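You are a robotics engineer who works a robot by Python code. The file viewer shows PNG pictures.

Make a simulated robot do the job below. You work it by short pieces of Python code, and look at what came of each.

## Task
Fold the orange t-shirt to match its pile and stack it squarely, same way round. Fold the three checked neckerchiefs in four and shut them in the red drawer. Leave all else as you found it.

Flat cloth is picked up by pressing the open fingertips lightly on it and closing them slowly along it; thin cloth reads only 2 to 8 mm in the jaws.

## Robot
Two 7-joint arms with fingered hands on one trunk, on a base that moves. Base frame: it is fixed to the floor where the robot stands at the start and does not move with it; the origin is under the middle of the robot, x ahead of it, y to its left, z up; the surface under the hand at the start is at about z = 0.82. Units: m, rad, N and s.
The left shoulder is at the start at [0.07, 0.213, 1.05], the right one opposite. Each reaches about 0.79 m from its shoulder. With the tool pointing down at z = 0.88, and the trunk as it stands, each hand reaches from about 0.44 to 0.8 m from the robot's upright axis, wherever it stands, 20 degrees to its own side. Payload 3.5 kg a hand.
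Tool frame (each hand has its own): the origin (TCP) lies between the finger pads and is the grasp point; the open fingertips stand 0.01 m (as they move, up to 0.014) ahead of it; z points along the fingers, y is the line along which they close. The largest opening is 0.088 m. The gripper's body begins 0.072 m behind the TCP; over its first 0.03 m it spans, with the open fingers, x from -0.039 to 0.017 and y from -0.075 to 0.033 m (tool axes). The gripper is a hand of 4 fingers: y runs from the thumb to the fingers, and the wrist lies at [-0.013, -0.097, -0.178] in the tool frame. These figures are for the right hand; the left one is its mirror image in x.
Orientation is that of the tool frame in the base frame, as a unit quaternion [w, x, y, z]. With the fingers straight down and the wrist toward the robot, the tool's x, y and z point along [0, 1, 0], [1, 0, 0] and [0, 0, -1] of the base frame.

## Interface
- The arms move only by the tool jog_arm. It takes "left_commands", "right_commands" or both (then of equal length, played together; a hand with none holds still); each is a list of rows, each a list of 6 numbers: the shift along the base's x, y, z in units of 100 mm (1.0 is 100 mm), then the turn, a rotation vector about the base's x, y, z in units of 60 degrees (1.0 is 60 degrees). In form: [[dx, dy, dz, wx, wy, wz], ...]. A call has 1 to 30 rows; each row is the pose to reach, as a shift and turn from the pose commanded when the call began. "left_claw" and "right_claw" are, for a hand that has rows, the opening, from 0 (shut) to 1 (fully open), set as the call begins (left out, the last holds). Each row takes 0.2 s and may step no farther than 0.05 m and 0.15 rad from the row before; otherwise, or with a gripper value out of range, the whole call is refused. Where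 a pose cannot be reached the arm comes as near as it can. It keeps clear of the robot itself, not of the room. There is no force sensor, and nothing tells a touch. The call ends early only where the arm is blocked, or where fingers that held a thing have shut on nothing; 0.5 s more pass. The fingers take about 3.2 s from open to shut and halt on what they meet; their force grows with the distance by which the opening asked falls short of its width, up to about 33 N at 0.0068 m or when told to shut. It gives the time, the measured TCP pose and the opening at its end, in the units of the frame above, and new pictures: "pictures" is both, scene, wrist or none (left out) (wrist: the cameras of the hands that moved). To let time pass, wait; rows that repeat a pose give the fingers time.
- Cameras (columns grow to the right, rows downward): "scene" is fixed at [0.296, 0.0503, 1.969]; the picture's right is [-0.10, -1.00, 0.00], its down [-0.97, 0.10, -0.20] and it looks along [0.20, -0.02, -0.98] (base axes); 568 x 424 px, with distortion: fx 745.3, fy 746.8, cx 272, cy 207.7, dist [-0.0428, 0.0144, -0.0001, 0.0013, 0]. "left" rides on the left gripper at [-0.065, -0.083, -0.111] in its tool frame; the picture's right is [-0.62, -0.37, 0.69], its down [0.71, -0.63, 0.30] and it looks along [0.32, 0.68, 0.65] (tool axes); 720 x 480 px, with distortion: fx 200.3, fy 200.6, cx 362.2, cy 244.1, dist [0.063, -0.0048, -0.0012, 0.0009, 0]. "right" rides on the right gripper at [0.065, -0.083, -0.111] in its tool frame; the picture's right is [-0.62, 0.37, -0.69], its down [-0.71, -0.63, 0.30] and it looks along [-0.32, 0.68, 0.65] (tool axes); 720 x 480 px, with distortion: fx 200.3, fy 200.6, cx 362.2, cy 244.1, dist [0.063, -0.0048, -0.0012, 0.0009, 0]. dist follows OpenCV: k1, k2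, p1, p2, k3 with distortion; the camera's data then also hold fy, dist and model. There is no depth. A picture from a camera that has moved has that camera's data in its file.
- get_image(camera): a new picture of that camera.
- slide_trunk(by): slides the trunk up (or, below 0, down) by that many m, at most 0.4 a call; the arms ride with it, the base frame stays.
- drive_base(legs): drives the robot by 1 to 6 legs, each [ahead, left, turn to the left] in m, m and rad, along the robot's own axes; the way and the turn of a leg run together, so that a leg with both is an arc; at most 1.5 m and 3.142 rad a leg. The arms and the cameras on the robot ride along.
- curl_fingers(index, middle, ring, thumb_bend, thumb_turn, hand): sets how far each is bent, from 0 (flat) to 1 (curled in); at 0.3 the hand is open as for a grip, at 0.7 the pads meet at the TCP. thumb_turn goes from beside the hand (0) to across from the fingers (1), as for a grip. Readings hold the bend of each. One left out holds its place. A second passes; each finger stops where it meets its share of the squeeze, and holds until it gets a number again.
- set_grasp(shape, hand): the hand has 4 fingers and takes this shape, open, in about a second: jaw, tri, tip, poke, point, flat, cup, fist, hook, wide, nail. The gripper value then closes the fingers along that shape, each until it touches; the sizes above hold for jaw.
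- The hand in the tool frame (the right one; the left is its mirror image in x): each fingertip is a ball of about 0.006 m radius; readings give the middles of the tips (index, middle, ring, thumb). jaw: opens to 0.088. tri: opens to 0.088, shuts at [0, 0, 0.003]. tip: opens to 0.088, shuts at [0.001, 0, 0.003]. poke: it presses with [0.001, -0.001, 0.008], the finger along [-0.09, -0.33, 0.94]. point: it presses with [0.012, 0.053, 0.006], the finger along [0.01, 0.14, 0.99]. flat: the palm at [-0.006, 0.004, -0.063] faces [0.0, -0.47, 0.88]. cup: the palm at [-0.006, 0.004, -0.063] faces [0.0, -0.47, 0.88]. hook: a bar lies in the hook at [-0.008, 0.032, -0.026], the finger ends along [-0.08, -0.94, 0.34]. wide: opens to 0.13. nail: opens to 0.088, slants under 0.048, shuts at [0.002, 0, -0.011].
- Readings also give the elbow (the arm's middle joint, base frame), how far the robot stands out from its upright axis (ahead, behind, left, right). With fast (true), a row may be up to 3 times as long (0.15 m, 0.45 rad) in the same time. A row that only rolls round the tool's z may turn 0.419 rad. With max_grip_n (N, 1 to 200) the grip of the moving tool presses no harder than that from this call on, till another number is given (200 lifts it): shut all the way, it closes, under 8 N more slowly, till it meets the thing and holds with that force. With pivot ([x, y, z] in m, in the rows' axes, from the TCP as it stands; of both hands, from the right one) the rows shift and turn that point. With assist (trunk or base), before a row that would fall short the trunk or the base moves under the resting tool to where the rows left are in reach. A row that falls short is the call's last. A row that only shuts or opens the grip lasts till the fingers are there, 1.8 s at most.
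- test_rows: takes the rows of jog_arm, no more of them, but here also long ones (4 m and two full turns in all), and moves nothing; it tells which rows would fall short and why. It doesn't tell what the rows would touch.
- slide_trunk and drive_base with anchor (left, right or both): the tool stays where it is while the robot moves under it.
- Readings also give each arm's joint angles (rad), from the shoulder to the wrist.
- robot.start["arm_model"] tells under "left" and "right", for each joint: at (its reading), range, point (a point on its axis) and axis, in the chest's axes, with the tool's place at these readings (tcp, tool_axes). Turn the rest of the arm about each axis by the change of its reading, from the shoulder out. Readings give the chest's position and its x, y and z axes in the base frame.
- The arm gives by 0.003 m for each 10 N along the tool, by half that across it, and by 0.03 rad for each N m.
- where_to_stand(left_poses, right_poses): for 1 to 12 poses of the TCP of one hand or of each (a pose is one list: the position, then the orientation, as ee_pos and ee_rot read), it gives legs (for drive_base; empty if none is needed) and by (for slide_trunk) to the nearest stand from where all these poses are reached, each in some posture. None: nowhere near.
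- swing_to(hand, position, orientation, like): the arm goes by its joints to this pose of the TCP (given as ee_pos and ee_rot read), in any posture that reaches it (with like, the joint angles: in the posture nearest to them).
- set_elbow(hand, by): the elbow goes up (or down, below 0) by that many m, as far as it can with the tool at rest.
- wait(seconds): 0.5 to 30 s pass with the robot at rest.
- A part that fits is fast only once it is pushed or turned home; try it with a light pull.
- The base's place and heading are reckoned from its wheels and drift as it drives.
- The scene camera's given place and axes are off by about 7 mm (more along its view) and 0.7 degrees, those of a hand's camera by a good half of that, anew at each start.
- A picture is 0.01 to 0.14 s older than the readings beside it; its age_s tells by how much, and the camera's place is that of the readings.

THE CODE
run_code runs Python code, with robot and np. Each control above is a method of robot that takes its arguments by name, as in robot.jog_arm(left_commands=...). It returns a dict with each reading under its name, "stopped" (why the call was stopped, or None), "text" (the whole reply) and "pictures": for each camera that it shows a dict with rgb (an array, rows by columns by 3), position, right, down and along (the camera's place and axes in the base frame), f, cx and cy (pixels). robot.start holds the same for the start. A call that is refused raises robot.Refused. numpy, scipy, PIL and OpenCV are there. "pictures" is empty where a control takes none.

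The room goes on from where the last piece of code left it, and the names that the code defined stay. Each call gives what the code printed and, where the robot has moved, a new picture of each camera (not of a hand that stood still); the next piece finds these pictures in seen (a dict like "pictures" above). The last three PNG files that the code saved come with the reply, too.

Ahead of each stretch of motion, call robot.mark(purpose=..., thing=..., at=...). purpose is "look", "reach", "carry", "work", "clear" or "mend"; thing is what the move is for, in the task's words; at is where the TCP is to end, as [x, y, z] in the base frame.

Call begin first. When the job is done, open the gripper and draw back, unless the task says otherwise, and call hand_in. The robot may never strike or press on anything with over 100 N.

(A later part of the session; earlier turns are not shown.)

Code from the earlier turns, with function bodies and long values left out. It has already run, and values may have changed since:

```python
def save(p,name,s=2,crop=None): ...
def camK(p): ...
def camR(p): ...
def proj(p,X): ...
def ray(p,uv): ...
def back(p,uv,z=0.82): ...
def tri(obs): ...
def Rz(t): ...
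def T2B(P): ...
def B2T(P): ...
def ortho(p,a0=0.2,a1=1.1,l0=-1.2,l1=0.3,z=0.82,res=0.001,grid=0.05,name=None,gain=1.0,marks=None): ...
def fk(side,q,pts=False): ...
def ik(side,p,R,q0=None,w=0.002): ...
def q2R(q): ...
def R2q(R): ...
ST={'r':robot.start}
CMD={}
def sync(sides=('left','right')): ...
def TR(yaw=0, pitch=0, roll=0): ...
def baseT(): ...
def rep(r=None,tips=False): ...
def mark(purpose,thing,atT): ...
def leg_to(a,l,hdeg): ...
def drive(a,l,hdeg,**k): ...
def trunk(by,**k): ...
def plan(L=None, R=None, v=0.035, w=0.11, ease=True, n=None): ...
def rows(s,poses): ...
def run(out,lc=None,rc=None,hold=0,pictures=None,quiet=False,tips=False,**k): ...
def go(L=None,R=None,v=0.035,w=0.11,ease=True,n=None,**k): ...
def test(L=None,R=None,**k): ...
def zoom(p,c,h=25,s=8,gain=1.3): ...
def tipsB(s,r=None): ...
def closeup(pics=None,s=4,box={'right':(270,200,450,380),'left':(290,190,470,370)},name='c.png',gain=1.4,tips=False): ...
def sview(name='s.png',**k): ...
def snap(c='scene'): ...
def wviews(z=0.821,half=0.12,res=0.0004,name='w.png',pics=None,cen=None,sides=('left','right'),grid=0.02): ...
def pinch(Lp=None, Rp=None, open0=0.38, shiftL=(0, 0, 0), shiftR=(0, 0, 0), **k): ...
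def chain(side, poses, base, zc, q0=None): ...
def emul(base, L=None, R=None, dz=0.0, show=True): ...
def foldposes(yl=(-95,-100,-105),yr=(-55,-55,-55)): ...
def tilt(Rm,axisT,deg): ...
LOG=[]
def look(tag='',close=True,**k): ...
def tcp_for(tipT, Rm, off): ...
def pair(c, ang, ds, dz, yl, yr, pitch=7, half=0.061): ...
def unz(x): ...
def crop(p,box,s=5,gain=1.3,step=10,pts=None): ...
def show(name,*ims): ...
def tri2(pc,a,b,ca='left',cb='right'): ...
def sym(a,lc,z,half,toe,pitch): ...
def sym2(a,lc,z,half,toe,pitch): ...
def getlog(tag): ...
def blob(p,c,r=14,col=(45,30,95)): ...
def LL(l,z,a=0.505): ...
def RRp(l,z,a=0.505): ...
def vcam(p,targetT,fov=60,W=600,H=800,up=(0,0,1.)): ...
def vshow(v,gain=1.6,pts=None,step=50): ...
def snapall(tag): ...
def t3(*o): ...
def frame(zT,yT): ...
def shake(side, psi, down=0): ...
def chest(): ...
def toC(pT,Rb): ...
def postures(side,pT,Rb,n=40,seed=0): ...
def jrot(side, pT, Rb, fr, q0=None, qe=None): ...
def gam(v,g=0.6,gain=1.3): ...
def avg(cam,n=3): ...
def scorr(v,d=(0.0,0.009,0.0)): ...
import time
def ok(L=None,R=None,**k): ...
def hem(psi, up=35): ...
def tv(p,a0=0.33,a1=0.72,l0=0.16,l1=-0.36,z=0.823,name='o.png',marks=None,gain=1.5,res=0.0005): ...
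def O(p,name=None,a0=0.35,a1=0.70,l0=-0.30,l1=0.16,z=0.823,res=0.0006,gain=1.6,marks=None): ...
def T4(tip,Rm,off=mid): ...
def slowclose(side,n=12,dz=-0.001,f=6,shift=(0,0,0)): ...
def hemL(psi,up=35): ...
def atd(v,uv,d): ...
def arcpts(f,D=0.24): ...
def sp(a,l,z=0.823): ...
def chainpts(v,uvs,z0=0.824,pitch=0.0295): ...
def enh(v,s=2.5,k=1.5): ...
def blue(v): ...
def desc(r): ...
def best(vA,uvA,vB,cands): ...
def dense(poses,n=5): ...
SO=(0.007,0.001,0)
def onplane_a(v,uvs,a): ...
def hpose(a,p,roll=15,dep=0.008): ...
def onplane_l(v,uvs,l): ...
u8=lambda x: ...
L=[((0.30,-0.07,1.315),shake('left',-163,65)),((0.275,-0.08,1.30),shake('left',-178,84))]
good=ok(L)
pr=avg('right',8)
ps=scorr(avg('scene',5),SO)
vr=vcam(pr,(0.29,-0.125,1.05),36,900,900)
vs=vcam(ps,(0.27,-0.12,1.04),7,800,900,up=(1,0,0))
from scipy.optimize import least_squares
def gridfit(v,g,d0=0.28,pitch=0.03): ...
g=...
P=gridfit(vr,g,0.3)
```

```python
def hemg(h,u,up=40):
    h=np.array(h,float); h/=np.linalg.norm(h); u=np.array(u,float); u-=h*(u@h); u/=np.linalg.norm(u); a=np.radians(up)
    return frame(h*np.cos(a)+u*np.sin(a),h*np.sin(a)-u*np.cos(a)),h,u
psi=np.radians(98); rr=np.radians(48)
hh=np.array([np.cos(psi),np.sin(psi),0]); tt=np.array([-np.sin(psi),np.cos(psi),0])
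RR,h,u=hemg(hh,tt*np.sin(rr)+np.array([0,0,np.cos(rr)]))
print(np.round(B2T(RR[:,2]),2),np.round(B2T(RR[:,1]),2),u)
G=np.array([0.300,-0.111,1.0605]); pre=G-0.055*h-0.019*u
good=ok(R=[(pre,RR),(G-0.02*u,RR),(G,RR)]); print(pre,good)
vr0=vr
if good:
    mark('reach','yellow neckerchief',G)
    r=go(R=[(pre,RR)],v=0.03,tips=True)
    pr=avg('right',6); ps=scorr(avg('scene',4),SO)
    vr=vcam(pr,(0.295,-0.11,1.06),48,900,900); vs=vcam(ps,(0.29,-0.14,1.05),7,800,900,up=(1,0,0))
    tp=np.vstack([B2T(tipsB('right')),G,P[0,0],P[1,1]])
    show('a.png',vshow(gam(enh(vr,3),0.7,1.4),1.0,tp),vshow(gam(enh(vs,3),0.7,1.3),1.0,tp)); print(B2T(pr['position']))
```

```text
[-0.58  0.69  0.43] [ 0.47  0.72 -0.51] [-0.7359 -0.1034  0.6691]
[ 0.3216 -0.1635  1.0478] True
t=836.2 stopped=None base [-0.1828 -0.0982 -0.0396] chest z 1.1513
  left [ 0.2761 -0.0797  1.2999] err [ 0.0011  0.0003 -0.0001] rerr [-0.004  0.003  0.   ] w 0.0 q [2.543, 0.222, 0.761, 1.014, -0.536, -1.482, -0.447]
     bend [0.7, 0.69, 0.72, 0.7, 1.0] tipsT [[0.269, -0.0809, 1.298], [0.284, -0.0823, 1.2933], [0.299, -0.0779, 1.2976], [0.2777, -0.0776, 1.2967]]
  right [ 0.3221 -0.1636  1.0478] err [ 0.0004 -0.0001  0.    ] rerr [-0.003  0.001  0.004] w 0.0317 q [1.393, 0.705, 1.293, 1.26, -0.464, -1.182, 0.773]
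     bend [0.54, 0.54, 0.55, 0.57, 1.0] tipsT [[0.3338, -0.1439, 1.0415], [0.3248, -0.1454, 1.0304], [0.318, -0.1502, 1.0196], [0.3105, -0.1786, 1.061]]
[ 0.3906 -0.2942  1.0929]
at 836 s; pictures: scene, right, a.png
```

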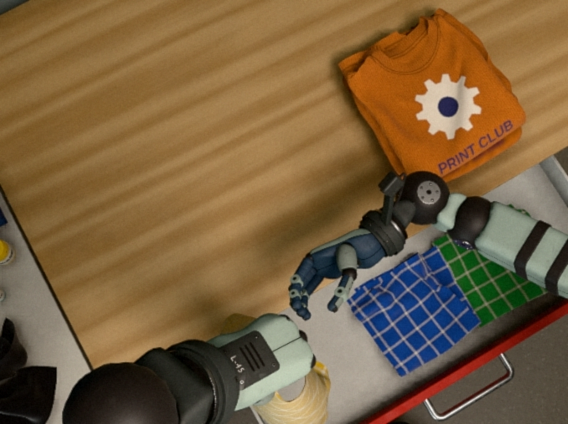

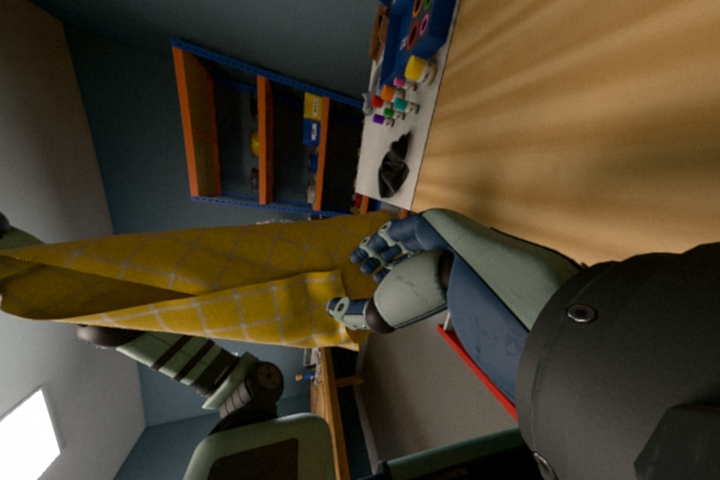

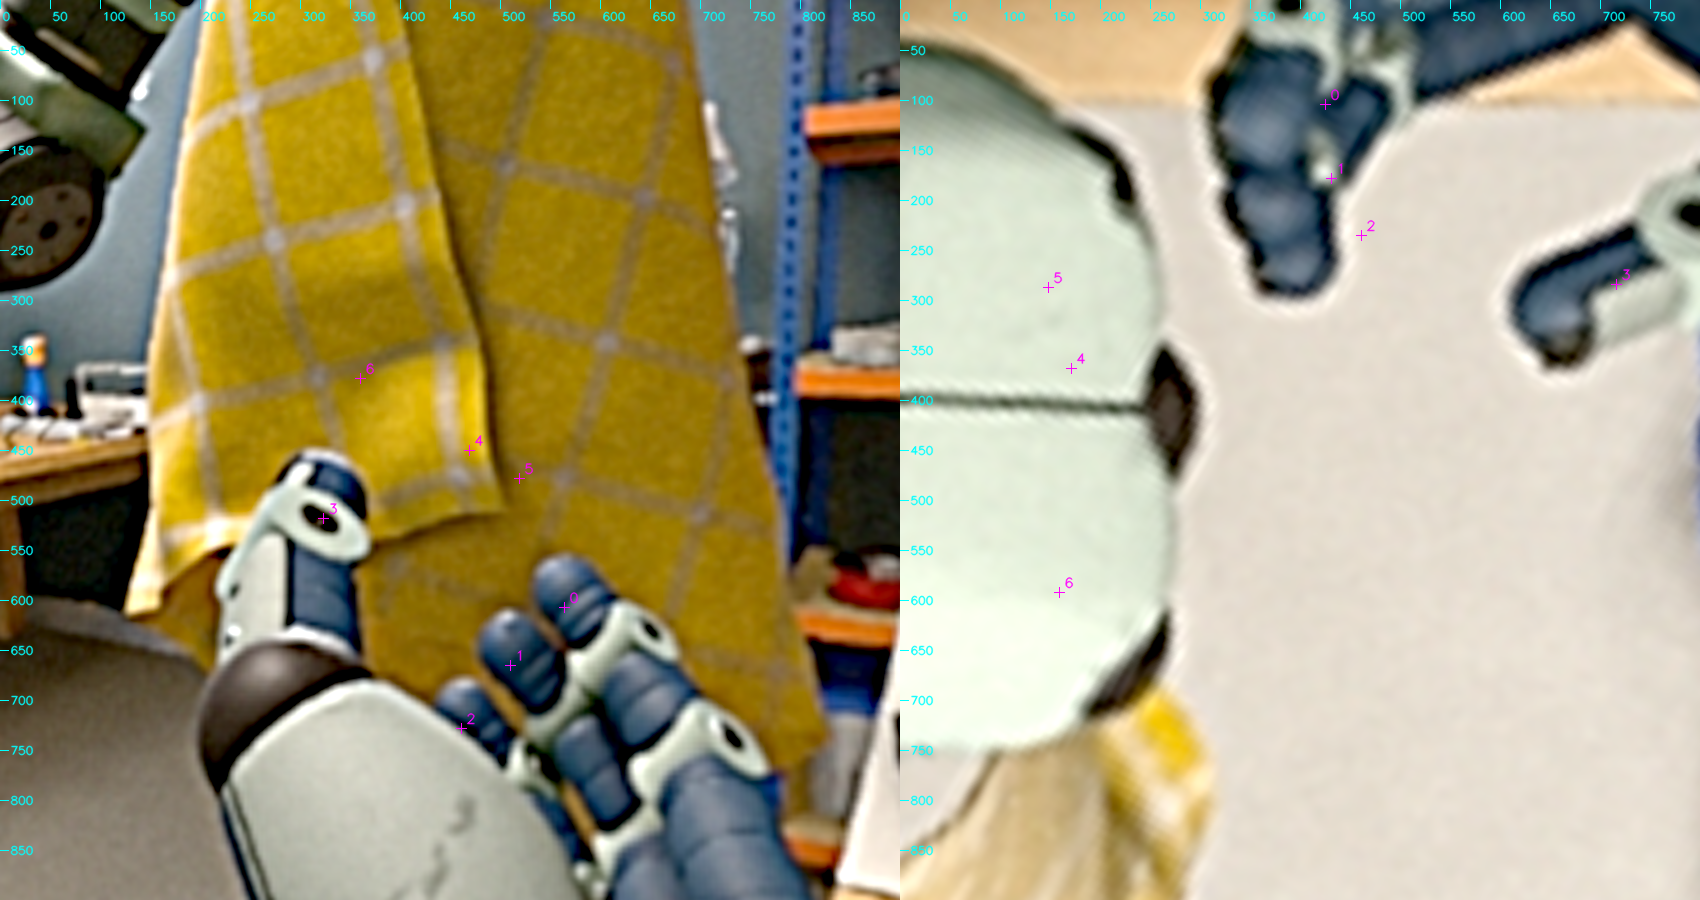

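```python
g2={(0,0):(460,480),(1,0):(443,347),(2,0):(405,208),(3,0):(373,60),(1,1):(318,377),(2,1):(275,240),(3,1):(249,105),(0,2):(215,527),(1,2):(200,405)}
Q={k:t3((vr0,g[k]),(vr,g2[k])) for k in g2}
print('flap behind')
for a in [(572,272),(552,400),(527,520),(418,520)]: best(vr0,a,vr,[(607,342),(565,478),(507,165),(642,200),(698,513),(400,570),(530,620)])
g3={(0,0):(565,478),(1,0):(607,342),(2,0):(642,200),(2,1):(507,165),(0,-1):(698,513),(1,-1):(728,380),(3,1):(543,25),(3,0):(675,65)}
_=gridfit(vr,g3,0.23)
_=gridfit(vr,g2,0.21)
```

```text
[ 0.3051 -0.1251  1.0579] [0.0009 0.0009] dist to hands [0.248 0.043]
[ 0.297  -0.1166  1.0824] [0.0007 0.0007] dist to hands [0.222 0.064]
[ 0.2892 -0.1177  1.1096] [0.0009 0.0009] dist to hands [0.194 0.084]
[ 0.2825 -0.1185  1.1369] [0. 0.] dist to hands [0.168 0.107]
[ 0.2703 -0.1216  1.0755] [0.0004 0.0004] dist to hands [0.228 0.072]
[ 0.2626 -0.1246  1.1034] [0.0005 0.0005] dist to hands [0.202 0.09 ]
[ 0.2541 -0.1209  1.1312] [0.0007 0.0007] dist to hands [0.175 0.116]
[ 0.2553 -0.1377  1.045 ] [0.0001 0.0001] dist to hands [0.262 0.072]
[ 0.2466 -0.1308  1.0693] [0.0004 0.0004] dist to hands [0.238 0.085]
flap behind
(572, 272) [(0.0002, (607, 342), [0.3248, -0.0991, 1.0827]), (0.0133, (507, 165), [0.3157, -0.1376, 1.1006])]
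(552, 400) [(0.0002, (565, 478), [0.3187, -0.1052, 1.0551]), (0.0018, (698, 513), [0.3345, -0.0573, 1.0421])]
(527, 520) [(0.0012, (530, 620), [0.3126, -0.1076, 1.0265]), (0.002, (400, 570), [0.3014, -0.1425, 1.0412])]
(418, 520) [(0.0011, (400, 570), [0.2853, -0.1147, 1.0331]), (0.0029, (530, 620), [0.2961, -0.0681, 1.014])]
cost 1.3e-06 {(0, 0): [0.315, -0.095, 1.053], (1, 0): [0.322, -0.09, 1.082], (2, 0): [0.326, -0.082, 1.112], (2, 1): [0.301, -0.095, 1.119], (0, -1): [0.34, -0.08, 1.045], (1, -1): [0.343, -0.071, 1.073], (3, 1): [0.305, -0.087, 1.148], (3, 0): [0.329, -0.072, 1.14]}
cost 1.3e-06 {(0, 0): [0.315, -0.095, 1.053], (1, 0): [0.322, -0.09, 1.082], (2, 0): [0.326, -0.082, 1.112], (2, 1): [0.301, -0.095, 1.119], (0, -1): [0.34, -0.08, 1.045], (1, -1): [0.343, -0.071, 1.073], (3, 1): [0.305, -0.087, 1.148], (3, 0): [0.329, -0.072, 1.14]}
cost 2.4e-06 {(0, 0): [0.312, -0.088, 1.052], (1, 0): [0.319, -0.083, 1.082], (2, 0): [0.326, -0.082, 1.112], (2, 1): [0.301, -0.095, 1.119], (0, -1): [0.341, -0.085, 1.046], (1, -1): [0.347, -0.091, 1.075], (3, 1): [0.305, -0.088, 1.148], (3, 0): [0.329, -0.073, 1.14]}
cost 2.7e-06 {(0, 0): [0.299, -0.113, 1.054], (1, 0): [0.289, -0.103, 1.081], (2, 0): [0.283, -0.108, 1.11], (3, 0): [0.277, -0.11, 1.139], (1, 1): [0.261, -0.109, 1.074], (2, 1): [0.255, -0.115, 1.103], (3, 1): [0.248, -0.113, 1.132], (0, 2): [0.238, -0.118, 1.039], (1, 2): [0.233, -0.115, 1.067]}
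cost 2.7e-06 {(0, 0): [0.299, -0.113, 1.054], (1, 0): [0.289, -0.103, 1.081], (2, 0): [0.283, -0.108, 1.11], (3, 0): [0.277, -0.11, 1.139], (1, 1): [0.261, -0.109, 1.074], (2, 1): [0.255, -0.115, 1.103], (3, 1): [0.248, -0.113, 1.132], (0, 2): [0.238, -0.118, 1.039], (1, 2): [0.233, -0.115, 1.067]}
cost 6.1e-06 {(0, 0): [0.297, -0.11, 1.054], (1, 0): [0.288, -0.1, 1.081], (2, 0): [0.282, -0.105, 1.11], (3, 0): [0.276, -0.107, 1.14], (1, 1): [0.26, -0.107, 1.074], (2, 1): [0.253, -0.112, 1.104], (3, 1): [0.246, -0.111, 1.133], (0, 2): [0.245, -0.126, 1.041], (1, 2): [0.251, -0.135, 1.07]}
at 836 s; pictures: none, as the robot has not moved
```

```python
G=np.array([0.2965,-0.1245,1.061])
mark('reach','yellow neckerchief',G)
r=go(R=[(G-0.008*h-0.018*u,RR),(G-0.002*h-0.011*u,RR),(G-0.001*h,RR)],v=0.013,quiet=True)
pr1=avg('right',3)
r=run({'right':[CMD['right']]*7},rc=0,max_grip_n=12,tips=True)
pr=avg('right',5)
show('a.png',vshow(gam(enh(vcam(pr1,G,50,850,850),3),0.7,1.4),1.0),vshow(gam(enh(vcam(pr,G,50,850,850),3),0.7,1.4),1.0))
```

```text
t=841.6 stopped=None base [-0.1828 -0.0982 -0.0396] chest z 1.1513
  left [ 0.2762 -0.0797  1.2999] err [ 0.0012  0.0003 -0.0001] rerr [-0.004  0.003  0.   ] w 0.0 q [2.541, 0.222, 0.763, 1.014, -0.536, -1.482, -0.449]
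     bend [0.7, 0.69, 0.72, 0.7, 1.0] tipsT [[0.2691, -0.0809, 1.298], [0.2841, -0.0824, 1.2933], [0.2991, -0.0779, 1.2976], [0.2778, -0.0776, 1.2967]]
  right [ 0.2971 -0.125   1.0607] err [ 0.0005  0.0005 -0.0003] rerr [-0.003  0.001  0.004] w 0.0 q [1.471, 0.712, 1.218, 1.45, -0.44, -1.009, 0.731]
     bend [0.7, 0.71, 0.72, 0.7, 1.0] tipsT [[0.3016, -0.1225, 1.0686], [0.288, -0.123, 1.0551], [0.2817, -0.1283, 1.0441], [0.2927, -0.1266, 1.0642]]
at 844 s; pictures: scene, right, a.png
```

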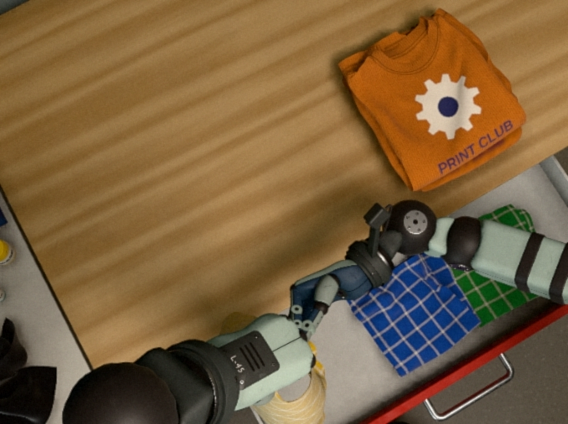

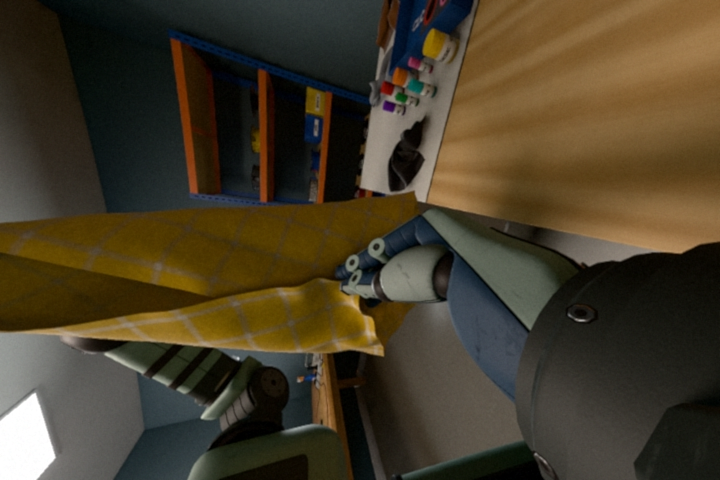

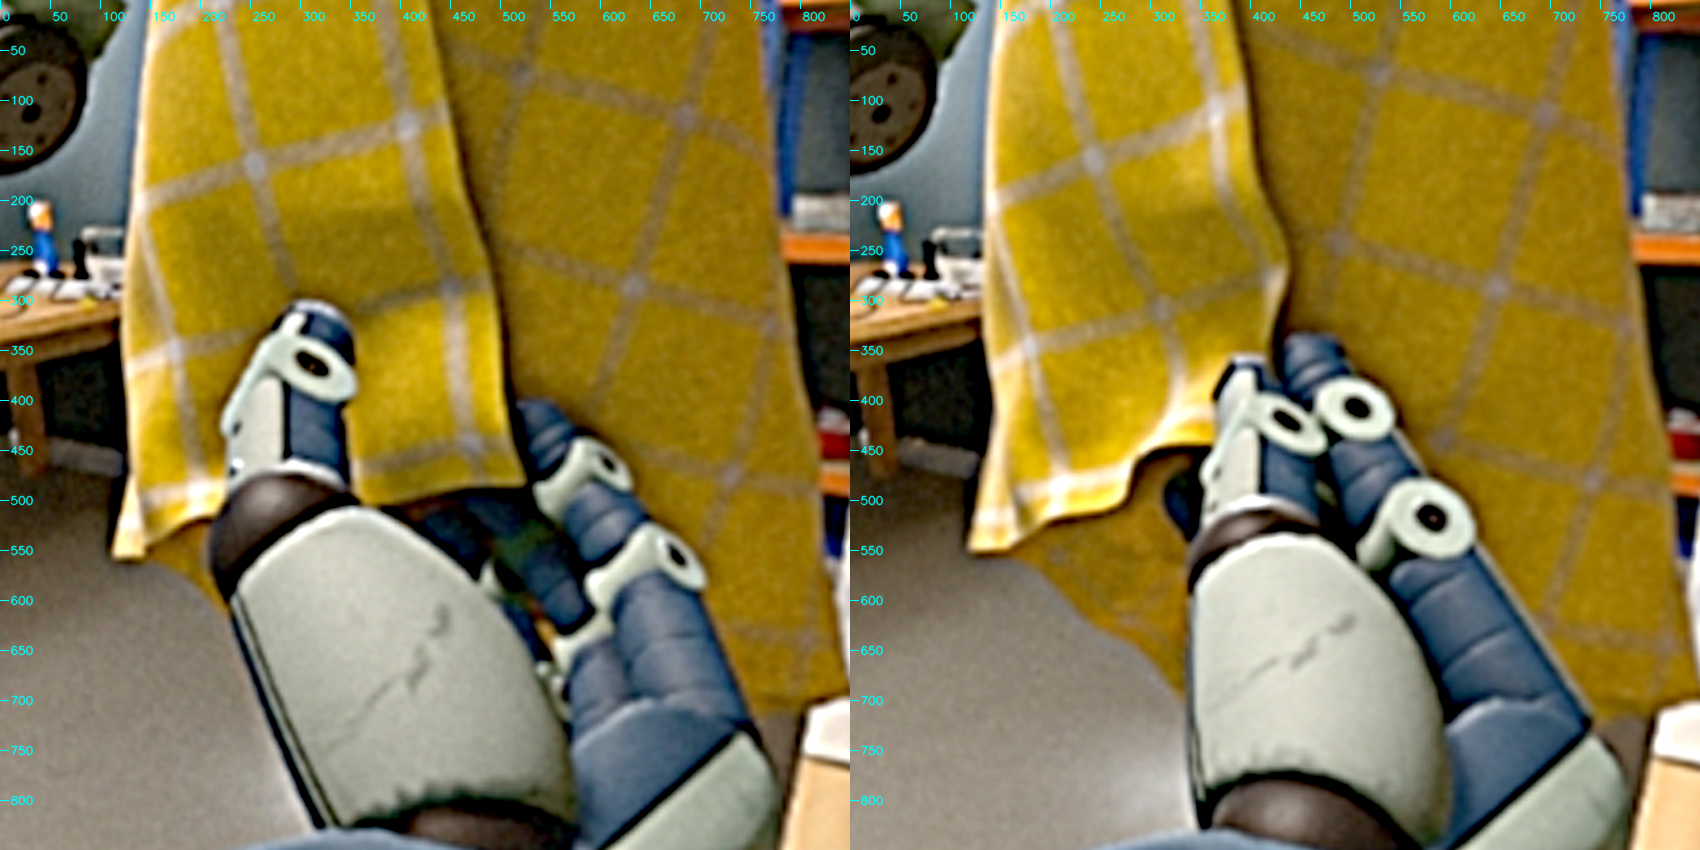

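```python
pL0=B2T(CMD['left'][0]); pR0=B2T(CMD['right'][0])
pL1=np.array([0.55,0.022,1.17]); pR1=np.array([0.55,-0.236,1.17])
SL=shake('left',-62,26); SR=shake('right',62,24)
fr=[0.2,0.4,0.6,0.8]
RLs=[shake('left',-152,68),shake('left',-124,52),shake('left',-98,40),shake('left',-76,31),SL]
RRs=jrot('right',pR1,SR,fr)+[SR]
L=[];R=[]
d0=(pL0-pR0)/np.linalg.norm(pL0-pR0); d1=(pL1-pR1)/np.linalg.norm(pL1-pR1); om=np.arccos(d0@d1)
for f,ft,ln,dz,a,b in zip([0.22,0.45,0.68,0.88,1],[0.10,0.28,0.52,0.78,1],[0.238,0.236,0.24,0.25,0.258],[0.015,0.03,0.035,0.02,0],RLs,RRs):
    d=(np.sin((1-f)*om)*d0+np.sin(f*om)*d1)/np.sin(om); m=(pL0+pR0)/2*(1-ft)+(pL1+pR1)/2*ft+np.array([0,0,dz])
    L.append((m+d*ln/2,a)); R.append((m-d*ln/2,b)); print(np.round(L[-1][0],3),np.round(R[-1][0],3),np.round(B2T(a[:,2]),2),np.round(B2T(b[:,2]),2),np.round(B2T(b[:,1]),2))
good=ok(L,R); print(good)
wp=[(0.572,1.112,62,24),(0.562,1.08,64,25),(0.49,1.05,72,28),(0.40,1.003,81,31),(0.33,0.95,88,33)]
for s,sg,l,Rq,PP in(('left',-1,0.022,None,L),('right',1,-0.236,None,R)):
    cur=(B2T(CMD[s][0]),CMD[s][1])
    e,m,Qq=chain(s,dense([cur]+PP+[((a,l,z),shake(s,sg*p,d)) for a,z,p,d in wp],4),baseT(),1.152); print(s,e,m,Qq[[20,24,28,-1]].round(2))
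```

```text
right qe [ 2.15  0.54  0.85  1.27  0.17 -0.    0.36]
[ 0.303 -0.047  1.299] [ 0.322 -0.159  1.09 ] [-0.33 -0.18 -0.93] [-0.46  0.84  0.27] [ 0.65  0.53 -0.55]
[ 0.352 -0.018  1.289] [ 0.367 -0.189  1.127] [-0.34 -0.51 -0.79] [-0.3   0.95  0.08] [ 0.8   0.29 -0.52]
[0.419 0.003 1.261] [ 0.428 -0.213  1.159] [-0.11 -0.76 -0.64] [-0.09  0.99 -0.12] [ 0.91  0.03 -0.42]
[0.49  0.017 1.213] [ 0.494 -0.229  1.172] [ 0.21 -0.83 -0.52] [ 0.16  0.94 -0.29] [ 0.94 -0.24 -0.24]
[0.55  0.022 1.17 ] [ 0.55  -0.236  1.17 ] [ 0.42 -0.79 -0.44] [ 0.43  0.81 -0.41] [ 0.88 -0.47  0.  ]
True
left 5.786315672505246e-06 0.4460234468391766 [[ 2.18  0.43  0.66  1.24  0.06 -0.    0.5 ]
 [ 2.04  0.41  0.66  1.17 -0.04  0.04  0.46]
 [ 2.04  0.47  0.62  1.3  -0.12  0.07  0.39]
 [ 2.11  0.81  0.33  1.99 -0.42  0.12 -0.26]]
right 5.110329435779619e-06 0.5343419884274996 [[ 2.12  0.53  0.82  1.24  0.12 -0.    0.36]
 [ 1.99  0.5   0.8   1.17  0.03  0.01  0.33]
 [ 1.98  0.56  0.77  1.29 -0.04  0.04  0.26]
 [ 2.05  0.96  0.49  1.98 -0.26  0.05 -0.34]]
at 848 s; pictures: scene
```

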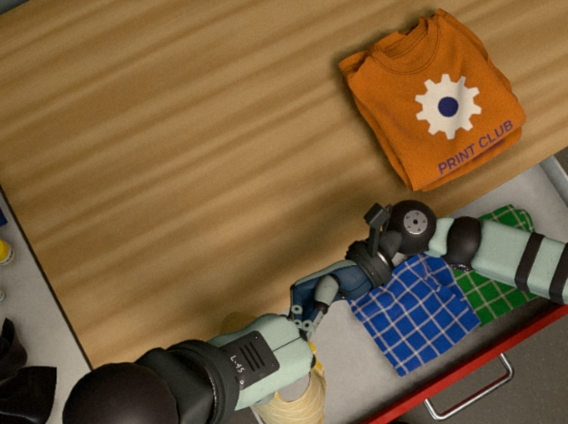

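```python
mark('work','yellow neckerchief',pL1)
r=go(L,R,v=0.03); time.sleep(1.5)
pl=avg('left',4); pr=avg('right',4); ps=scorr(avg('scene',4),SO); LOG.append(('yellow spread 2',dict(left=pl,right=pr,scene=ps),ST['r']))
c=(0.55,-0.107,1.02)
vl=vcam(pl,c,95,650,800); vr=vcam(pr,c,95,650,800); vs=vcam(ps,c,26,650,800,up=(1,0,0))
show('a.png',vshow(gam(vl,0.8,1.3),1.0),vshow(gam(vr,0.8,1.3),1.0),vshow(gam(vs,0.8,1.3),1.0))
```

```text
t=855.5 stopped=None base [-0.1828 -0.0982 -0.0396] chest z 1.1518
  left [0.5515 0.0218 1.1694] err [ 0.0015 -0.0002 -0.0006] rerr [0.007 0.    0.002] w 0.0 q [2.232, 0.449, 0.691, 1.281, 0.117, -0.01, 0.478]
  right [ 0.5513 -0.2354  1.1694] err [ 0.0013  0.0006 -0.0006] rerr [-0.001  0.    -0.002] w 0.0 q [2.182, 0.534, 0.799, 1.292, 0.143, 0.003, 0.387]
at 863 s; pictures: scene, right, left, a.png
```

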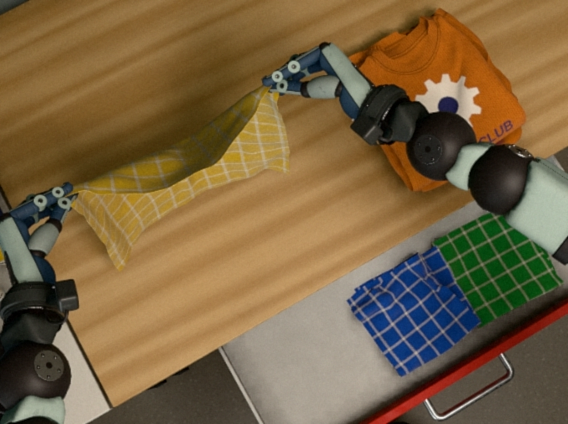

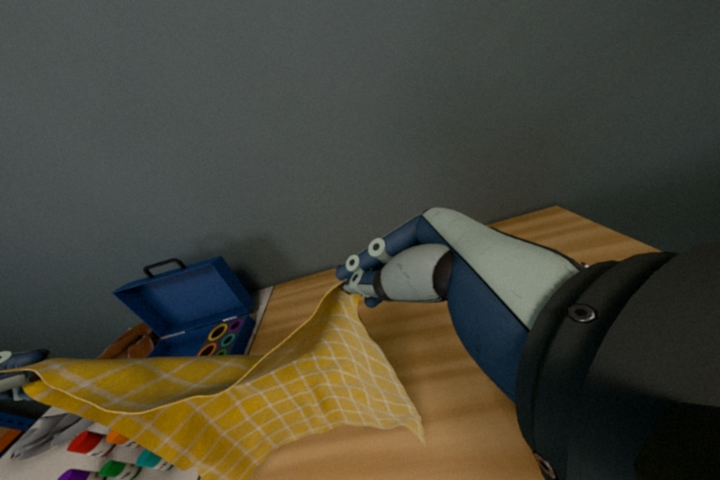

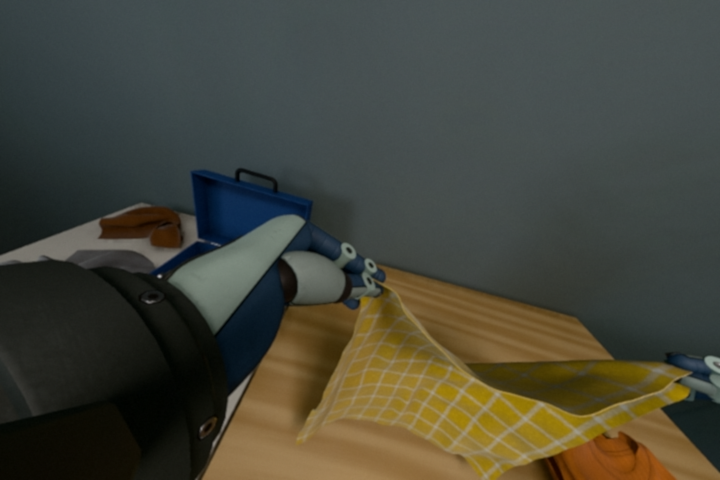

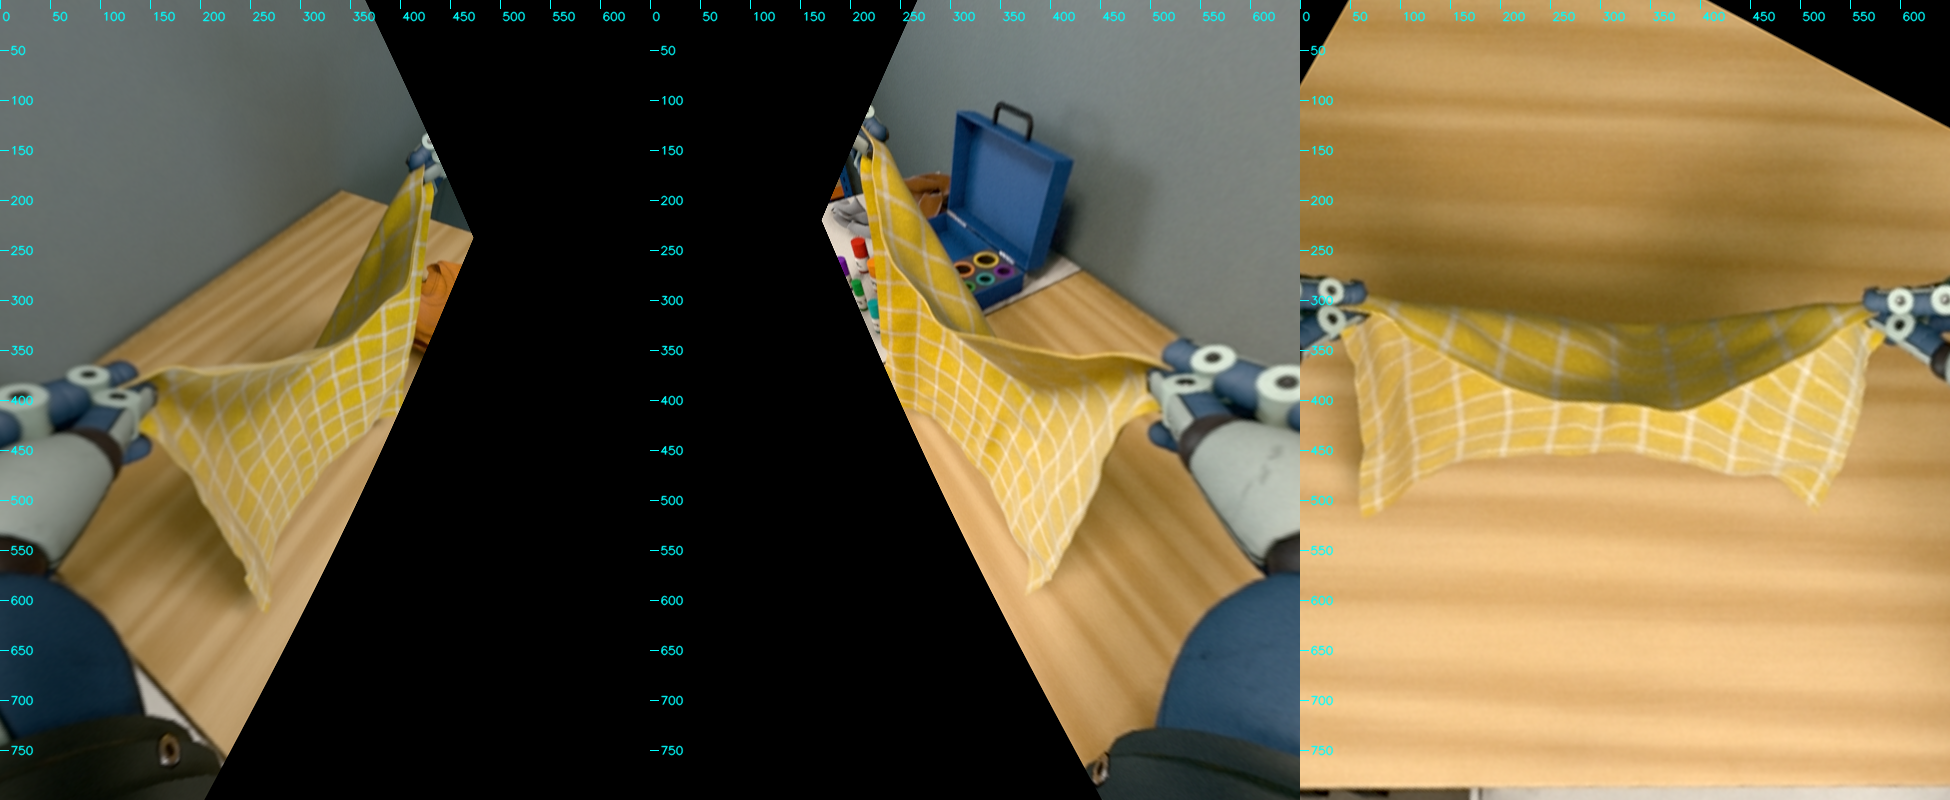

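```python
A=t3((vl,(267,612)),(vs,(64,517))); B=t3((vr,(378,595)),(vs,(518,510))); print(np.linalg.norm(A-B))
for a,p,d in [(0.565,80,28),(0.565,88,28),(0.555,90,28),(0.55,95,28)]:
    o=[]
    for s,sg,l in(('left',-1,0.03),('right',1,-0.244)):
        cur=(B2T(CMD[s][0]),CMD[s][1]); e,m,Qq=chain(s,dense([cur,((a,l,1.125),shake(s,sg*p,d))],6),baseT(),1.152); o.append((round(e,4),round(m,2),Qq[-1][3].round(2)))
    print(a,p,o)
```

```text
[0.4954 0.0443 0.9628] [0.0025 0.0025] dist to hands [0.215 0.352]
[ 0.5242 -0.2413  0.8458] [0. 0.] dist to hands [0.418 0.325]
0.30993272950150946
0.565 80 [(np.float64(0.0), np.float64(0.79), np.float64(0.83)), (np.float64(0.0), np.float64(0.77), np.float64(0.8))]
0.565 88 [(np.float64(0.0001), np.float64(0.44), np.float64(0.47)), (np.float64(0.0001), np.float64(0.39), np.float64(0.42))]
0.555 90 [(np.float64(0.0), np.float64(0.51), np.float64(0.55)), (np.float64(0.0001), np.float64(0.47), np.float64(0.51))]
0.55 95 [(np.float64(0.0003), np.float64(0.24), np.float64(0.27)), (np.float64(0.0019), np.float64(0.17), np.float64(0.21))]
at 863 s; pictures: none, as the robot has not moved
```

```python
L=[((0.56,0.029,1.14),shake('left',-85,30))]; R=[((0.56,-0.243,1.14),shake('right',85,28))]
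good=ok(L,R); print(good)
if good:
    mark('work','yellow neckerchief',L[-1][0])
    r=go(L,R,v=0.02,w=0.08); time.sleep(1)
    pl=avg('left',4); pr=avg('right',4); ps=scorr(avg('scene',4),SO)
    c=(0.55,-0.107,0.95)
    vl=vcam(pl,c,85,650,800); vr=vcam(pr,c,85,650,800); vs=vcam(ps,c,24,650,800,up=(1,0,0))
    show('a.png',vshow(gam(vl,0.8,1.3),1.0),vshow(gam(vr,0.8,1.3),1.0),vshow(gam(vs,0.8,1.3),1.0))
```

```text
True
t=869.3 stopped=None base [-0.1828 -0.0982 -0.0396] chest z 1.1518
  left [0.5618 0.0292 1.1396] err [ 0.0018  0.0002 -0.0004] rerr [-0.    -0.     0.002] w 0.0 q [1.944, 0.391, 0.737, 0.733, -0.201, -0.63, 0.293]
  right [ 0.5617 -0.2427  1.1392] err [ 0.0017  0.0003 -0.0008] rerr [0.003 0.005 0.002] w 0.0 q [1.906, 0.435, 0.838, 0.716, -0.147, -0.668, 0.216]
at 876 s; pictures: scene, right, left, a.png
```

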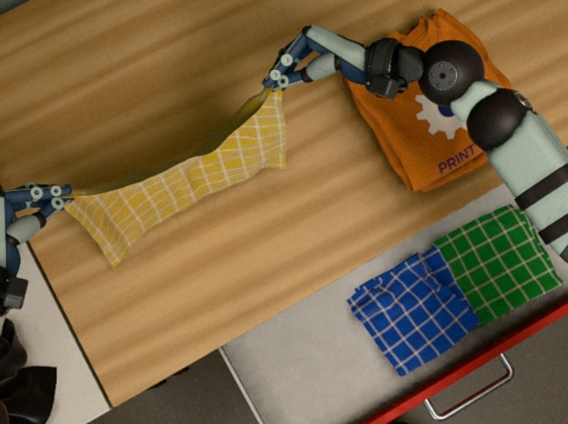

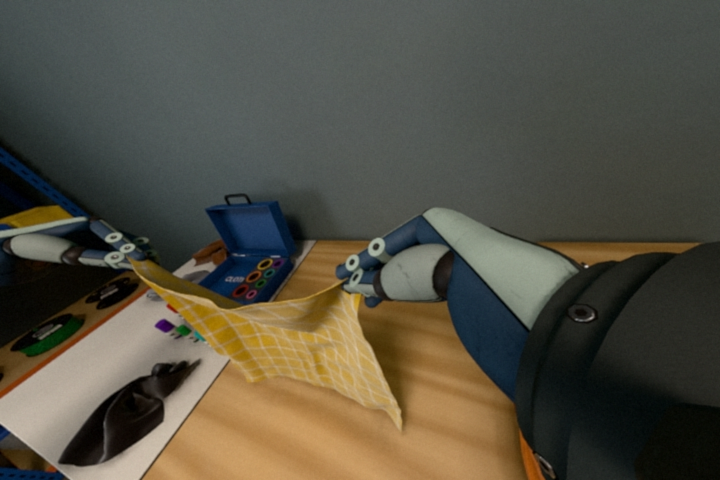

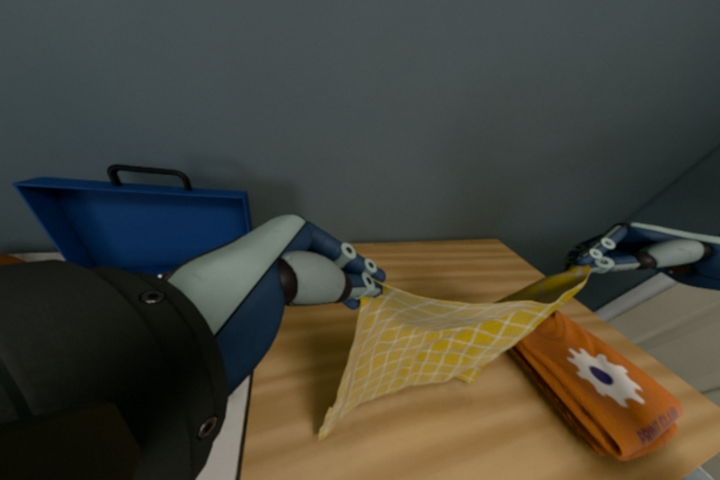

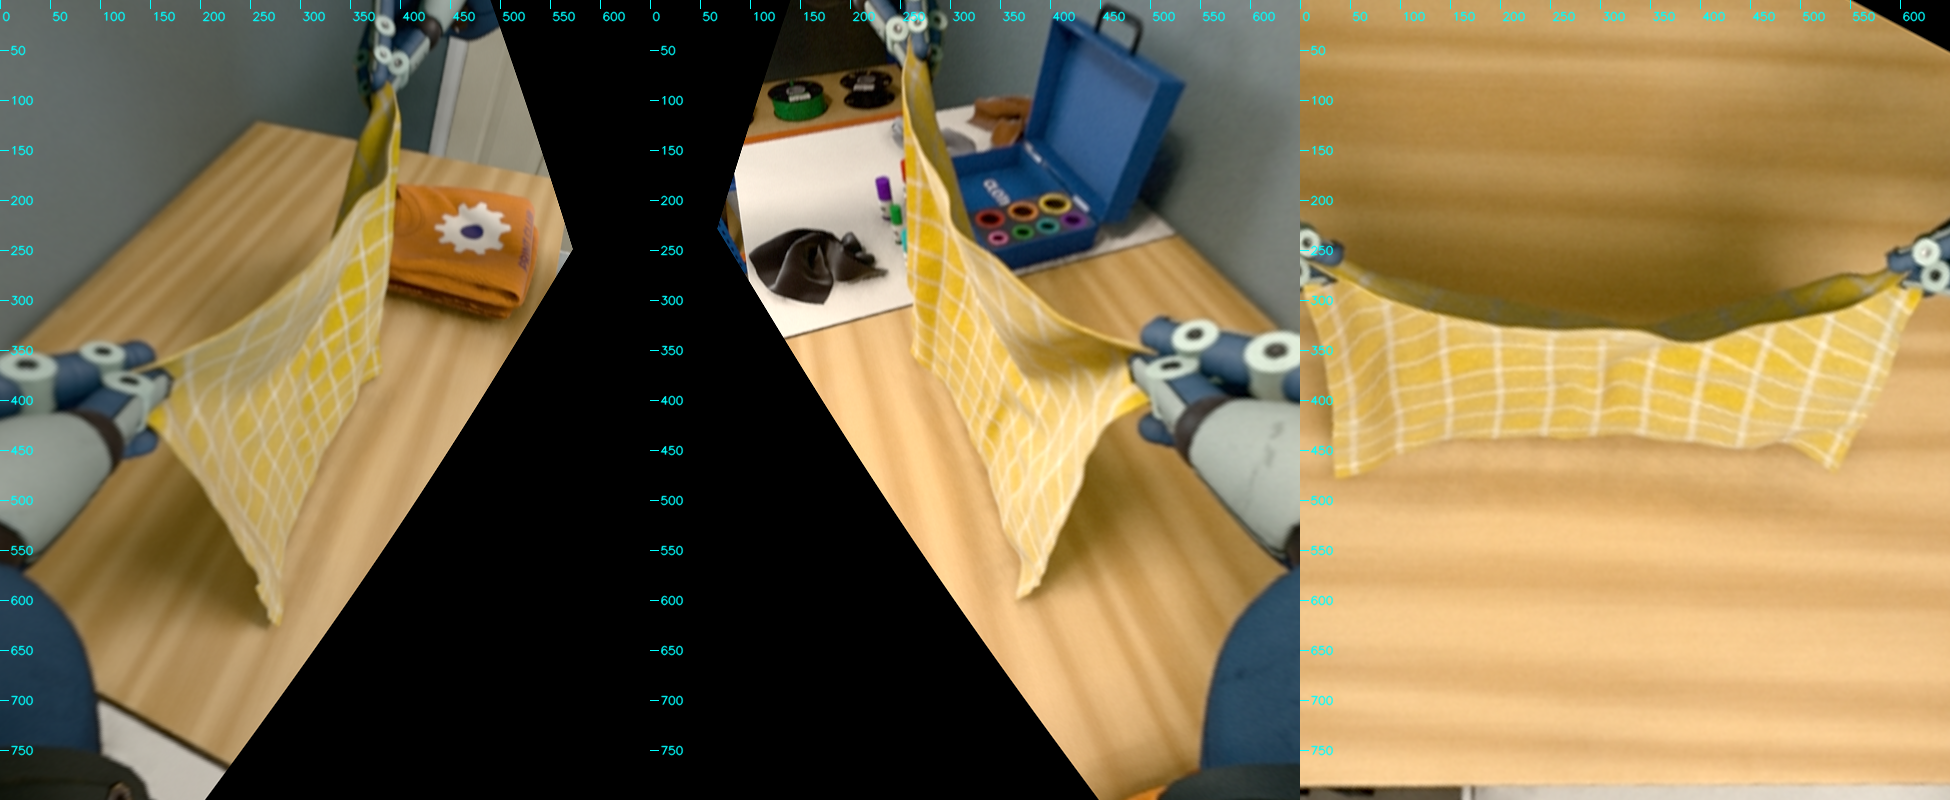

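```python
A=t3((vl,(279,626)),(vr,(263,357)),(vs,(36,477))); B=t3((vr,(368,598)),(vl,(378,376)),(vs,(536,470))); print(np.linalg.norm(A-B))
print(np.round(B2T(back(vs,[(150,438),(250,438),(350,440),(440,448)],(A[2]+B[2])/2)),3))
```

```text
[0.5296 0.0581 0.838 ] [0.0065 0.0027 0.0082] dist to hands [0.305 0.427]
[ 0.5367 -0.2429  0.8272] [0.0014 0.0026 0.0013] dist to hands [0.415 0.313]
0.3012957183151879
[[ 0.555 -0.002  0.833]
 [ 0.556 -0.064  0.833]
 [ 0.555 -0.126  0.833]
 [ 0.55  -0.182  0.833]]
at 876 s; pictures: none, as the robot has not moved
```

```python
wp=[(0.545,1.124,85,29),(0.513,1.094,86,29),(0.465,1.058,87,30),(0.395,1.01,88,31),(0.322,0.957,88,33)]
L=[((a,0.029,z-0.003),shake('left',-p,d+2)) for a,z,p,d in wp]; R=[((a,-0.244,z+0.002),shake('right',p,d)) for a,z,p,d in wp]
good=ok(L,R); print(good)
if good:
    mark('work','yellow neckerchief',L[-1][0])
    r=go(L,R,v=0.02)
    pl=avg('left',3); pr=avg('right',3); ps=scorr(avg('scene',4),SO); LOG.append(('yellow half laid 2',dict(left=pl,right=pr,scene=ps),ST['r']))
    k=dict(a0=0.28,a1=0.60,l0=-0.30,l1=0.09,res=0.0006)
    show('a.png',O(gam(pl,0.8,1.2),None,gain=1.0,**k),O(ps,None,gain=1.3,**k),O(gam(pr,0.8,1.2),None,gain=1.0,**k))
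```

```text
True
t=885.0 stopped=None base [-0.1828 -0.0982 -0.0396] chest z 1.1516
  left [0.323  0.0288 0.9535] err [ 0.001  -0.0002 -0.0005] rerr [-0.007 -0.002  0.001] w 0.0 q [2.164, 0.873, 0.342, 2.042, -0.344, 0.124, -0.298]
  right [ 0.3234 -0.2442  0.9589] err [ 0.0014 -0.0002 -0.0001] rerr [0.008 0.003 0.001] w 0.0 q [2.117, 1.019, 0.466, 2.023, -0.232, 0.037, -0.353]
at 890 s; pictures: scene, right, left, a.png
```

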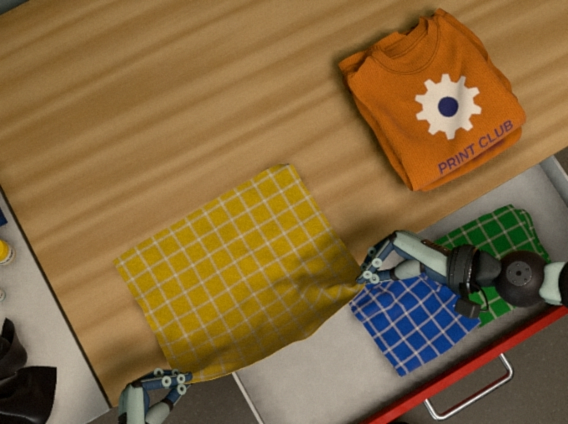

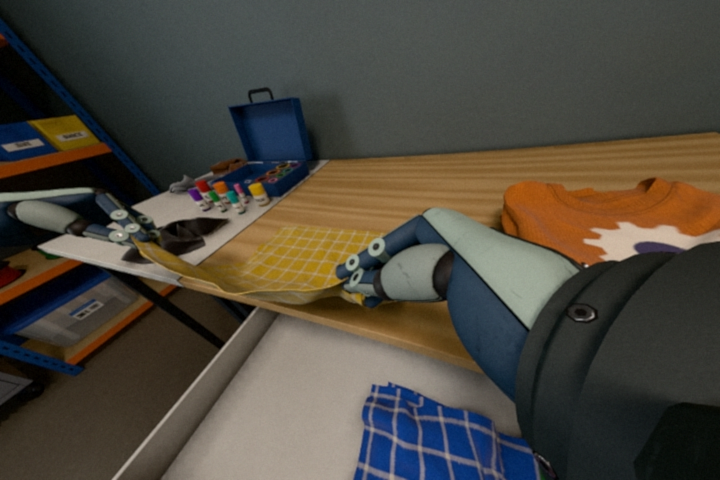

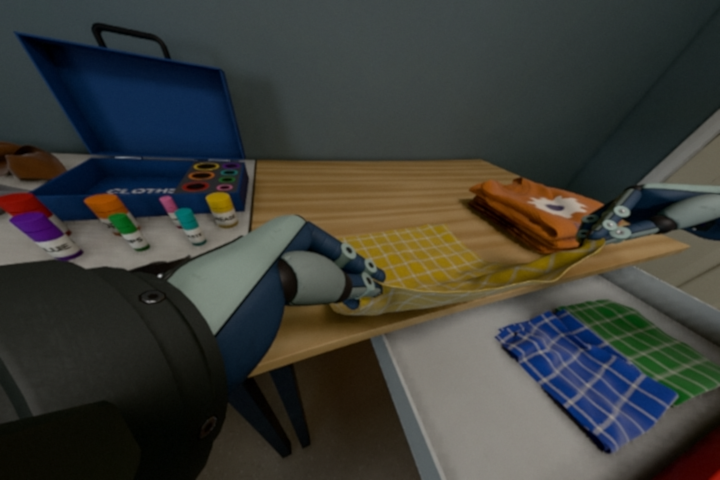

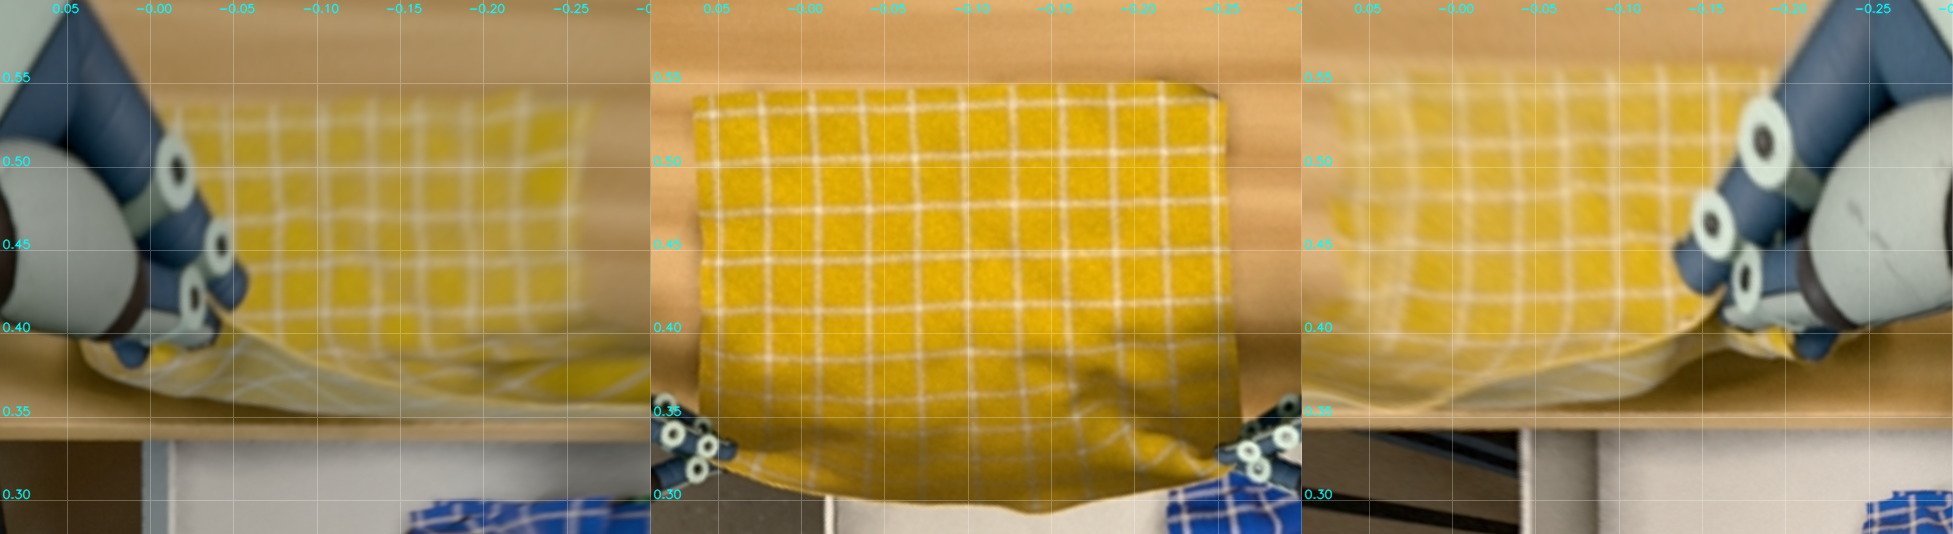

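```python
wp=[(0.368,0.948,87,35,0.279),(0.418,0.934,85,39,0.282),(0.463,0.907,81,45,0.283),(0.493,0.877,78,50,0.283),(0.506,0.851,77,52,0.283)]
lm=[-0.106,-0.105,-0.104,-0.103,-0.103]
L=[((a-0.004*(i>1),m+w/2,z-0.002),shake('left',-p,d)) for i,((a,z,p,d,w),m) in enumerate(zip(wp,lm))]
R=[((a+0.005*(i>1),m-w/2,z+0.002),shake('right',p,d)) for i,((a,z,p,d,w),m) in enumerate(zip(wp,lm))]
good=ok(L+[((0.53,0.045,0.85),L[-1][1])],R+[((0.54,-0.25,0.854),R[-1][1])]); print(good)
if good:
    mark('work','yellow neckerchief',L[-1][0])
    r=go(L,R,v=0.018,tips=True)
    pl=avg('left',4); pr=avg('right',4); ps=scorr(avg('scene',4),SO)
    k=dict(a0=0.33,a1=0.60,l0=-0.30,l1=0.09,res=0.0006)
    show('a.png',O(gam(pl,0.8,1.2),None,gain=1.0,**k),O(ps,None,gain=1.3,**k),O(gam(pr,0.8,1.2),None,gain=1.0,**k))
```

```text
True
t=897.8 stopped=None base [-0.1828 -0.0982 -0.0396] chest z 1.1518
  left [0.5027 0.0385 0.8485] err [ 0.0007 -0.     -0.0005] rerr [-0.005 -0.    -0.   ] w 0.0 q [1.742, 0.367, 0.496, 1.18, -0.122, 0.045, 0.033]
     bend [0.7, 0.7, 0.72, 0.7, 1.0] tipsT [[0.5059, 0.0315, 0.85], [0.5049, 0.0421, 0.8388], [0.4977, 0.0559, 0.8344], [0.5008, 0.0377, 0.8449]]
  right [ 0.512  -0.2446  0.8521] err [ 0.001  -0.0001 -0.0009] rerr [ 0.001 -0.001  0.001] w 0.0 q [1.703, 0.407, 0.6, 1.126, -0.058, -0.003, -0.051]
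     bend [0.7, 0.71, 0.72, 0.7, 1.0] tipsT [[0.5139, -0.2356, 0.8557], [0.5118, -0.2489, 0.8412], [0.507, -0.2622, 0.8383], [0.5095, -0.2427, 0.849]]
at 898 s; pictures: scene, right, left, a.png
```

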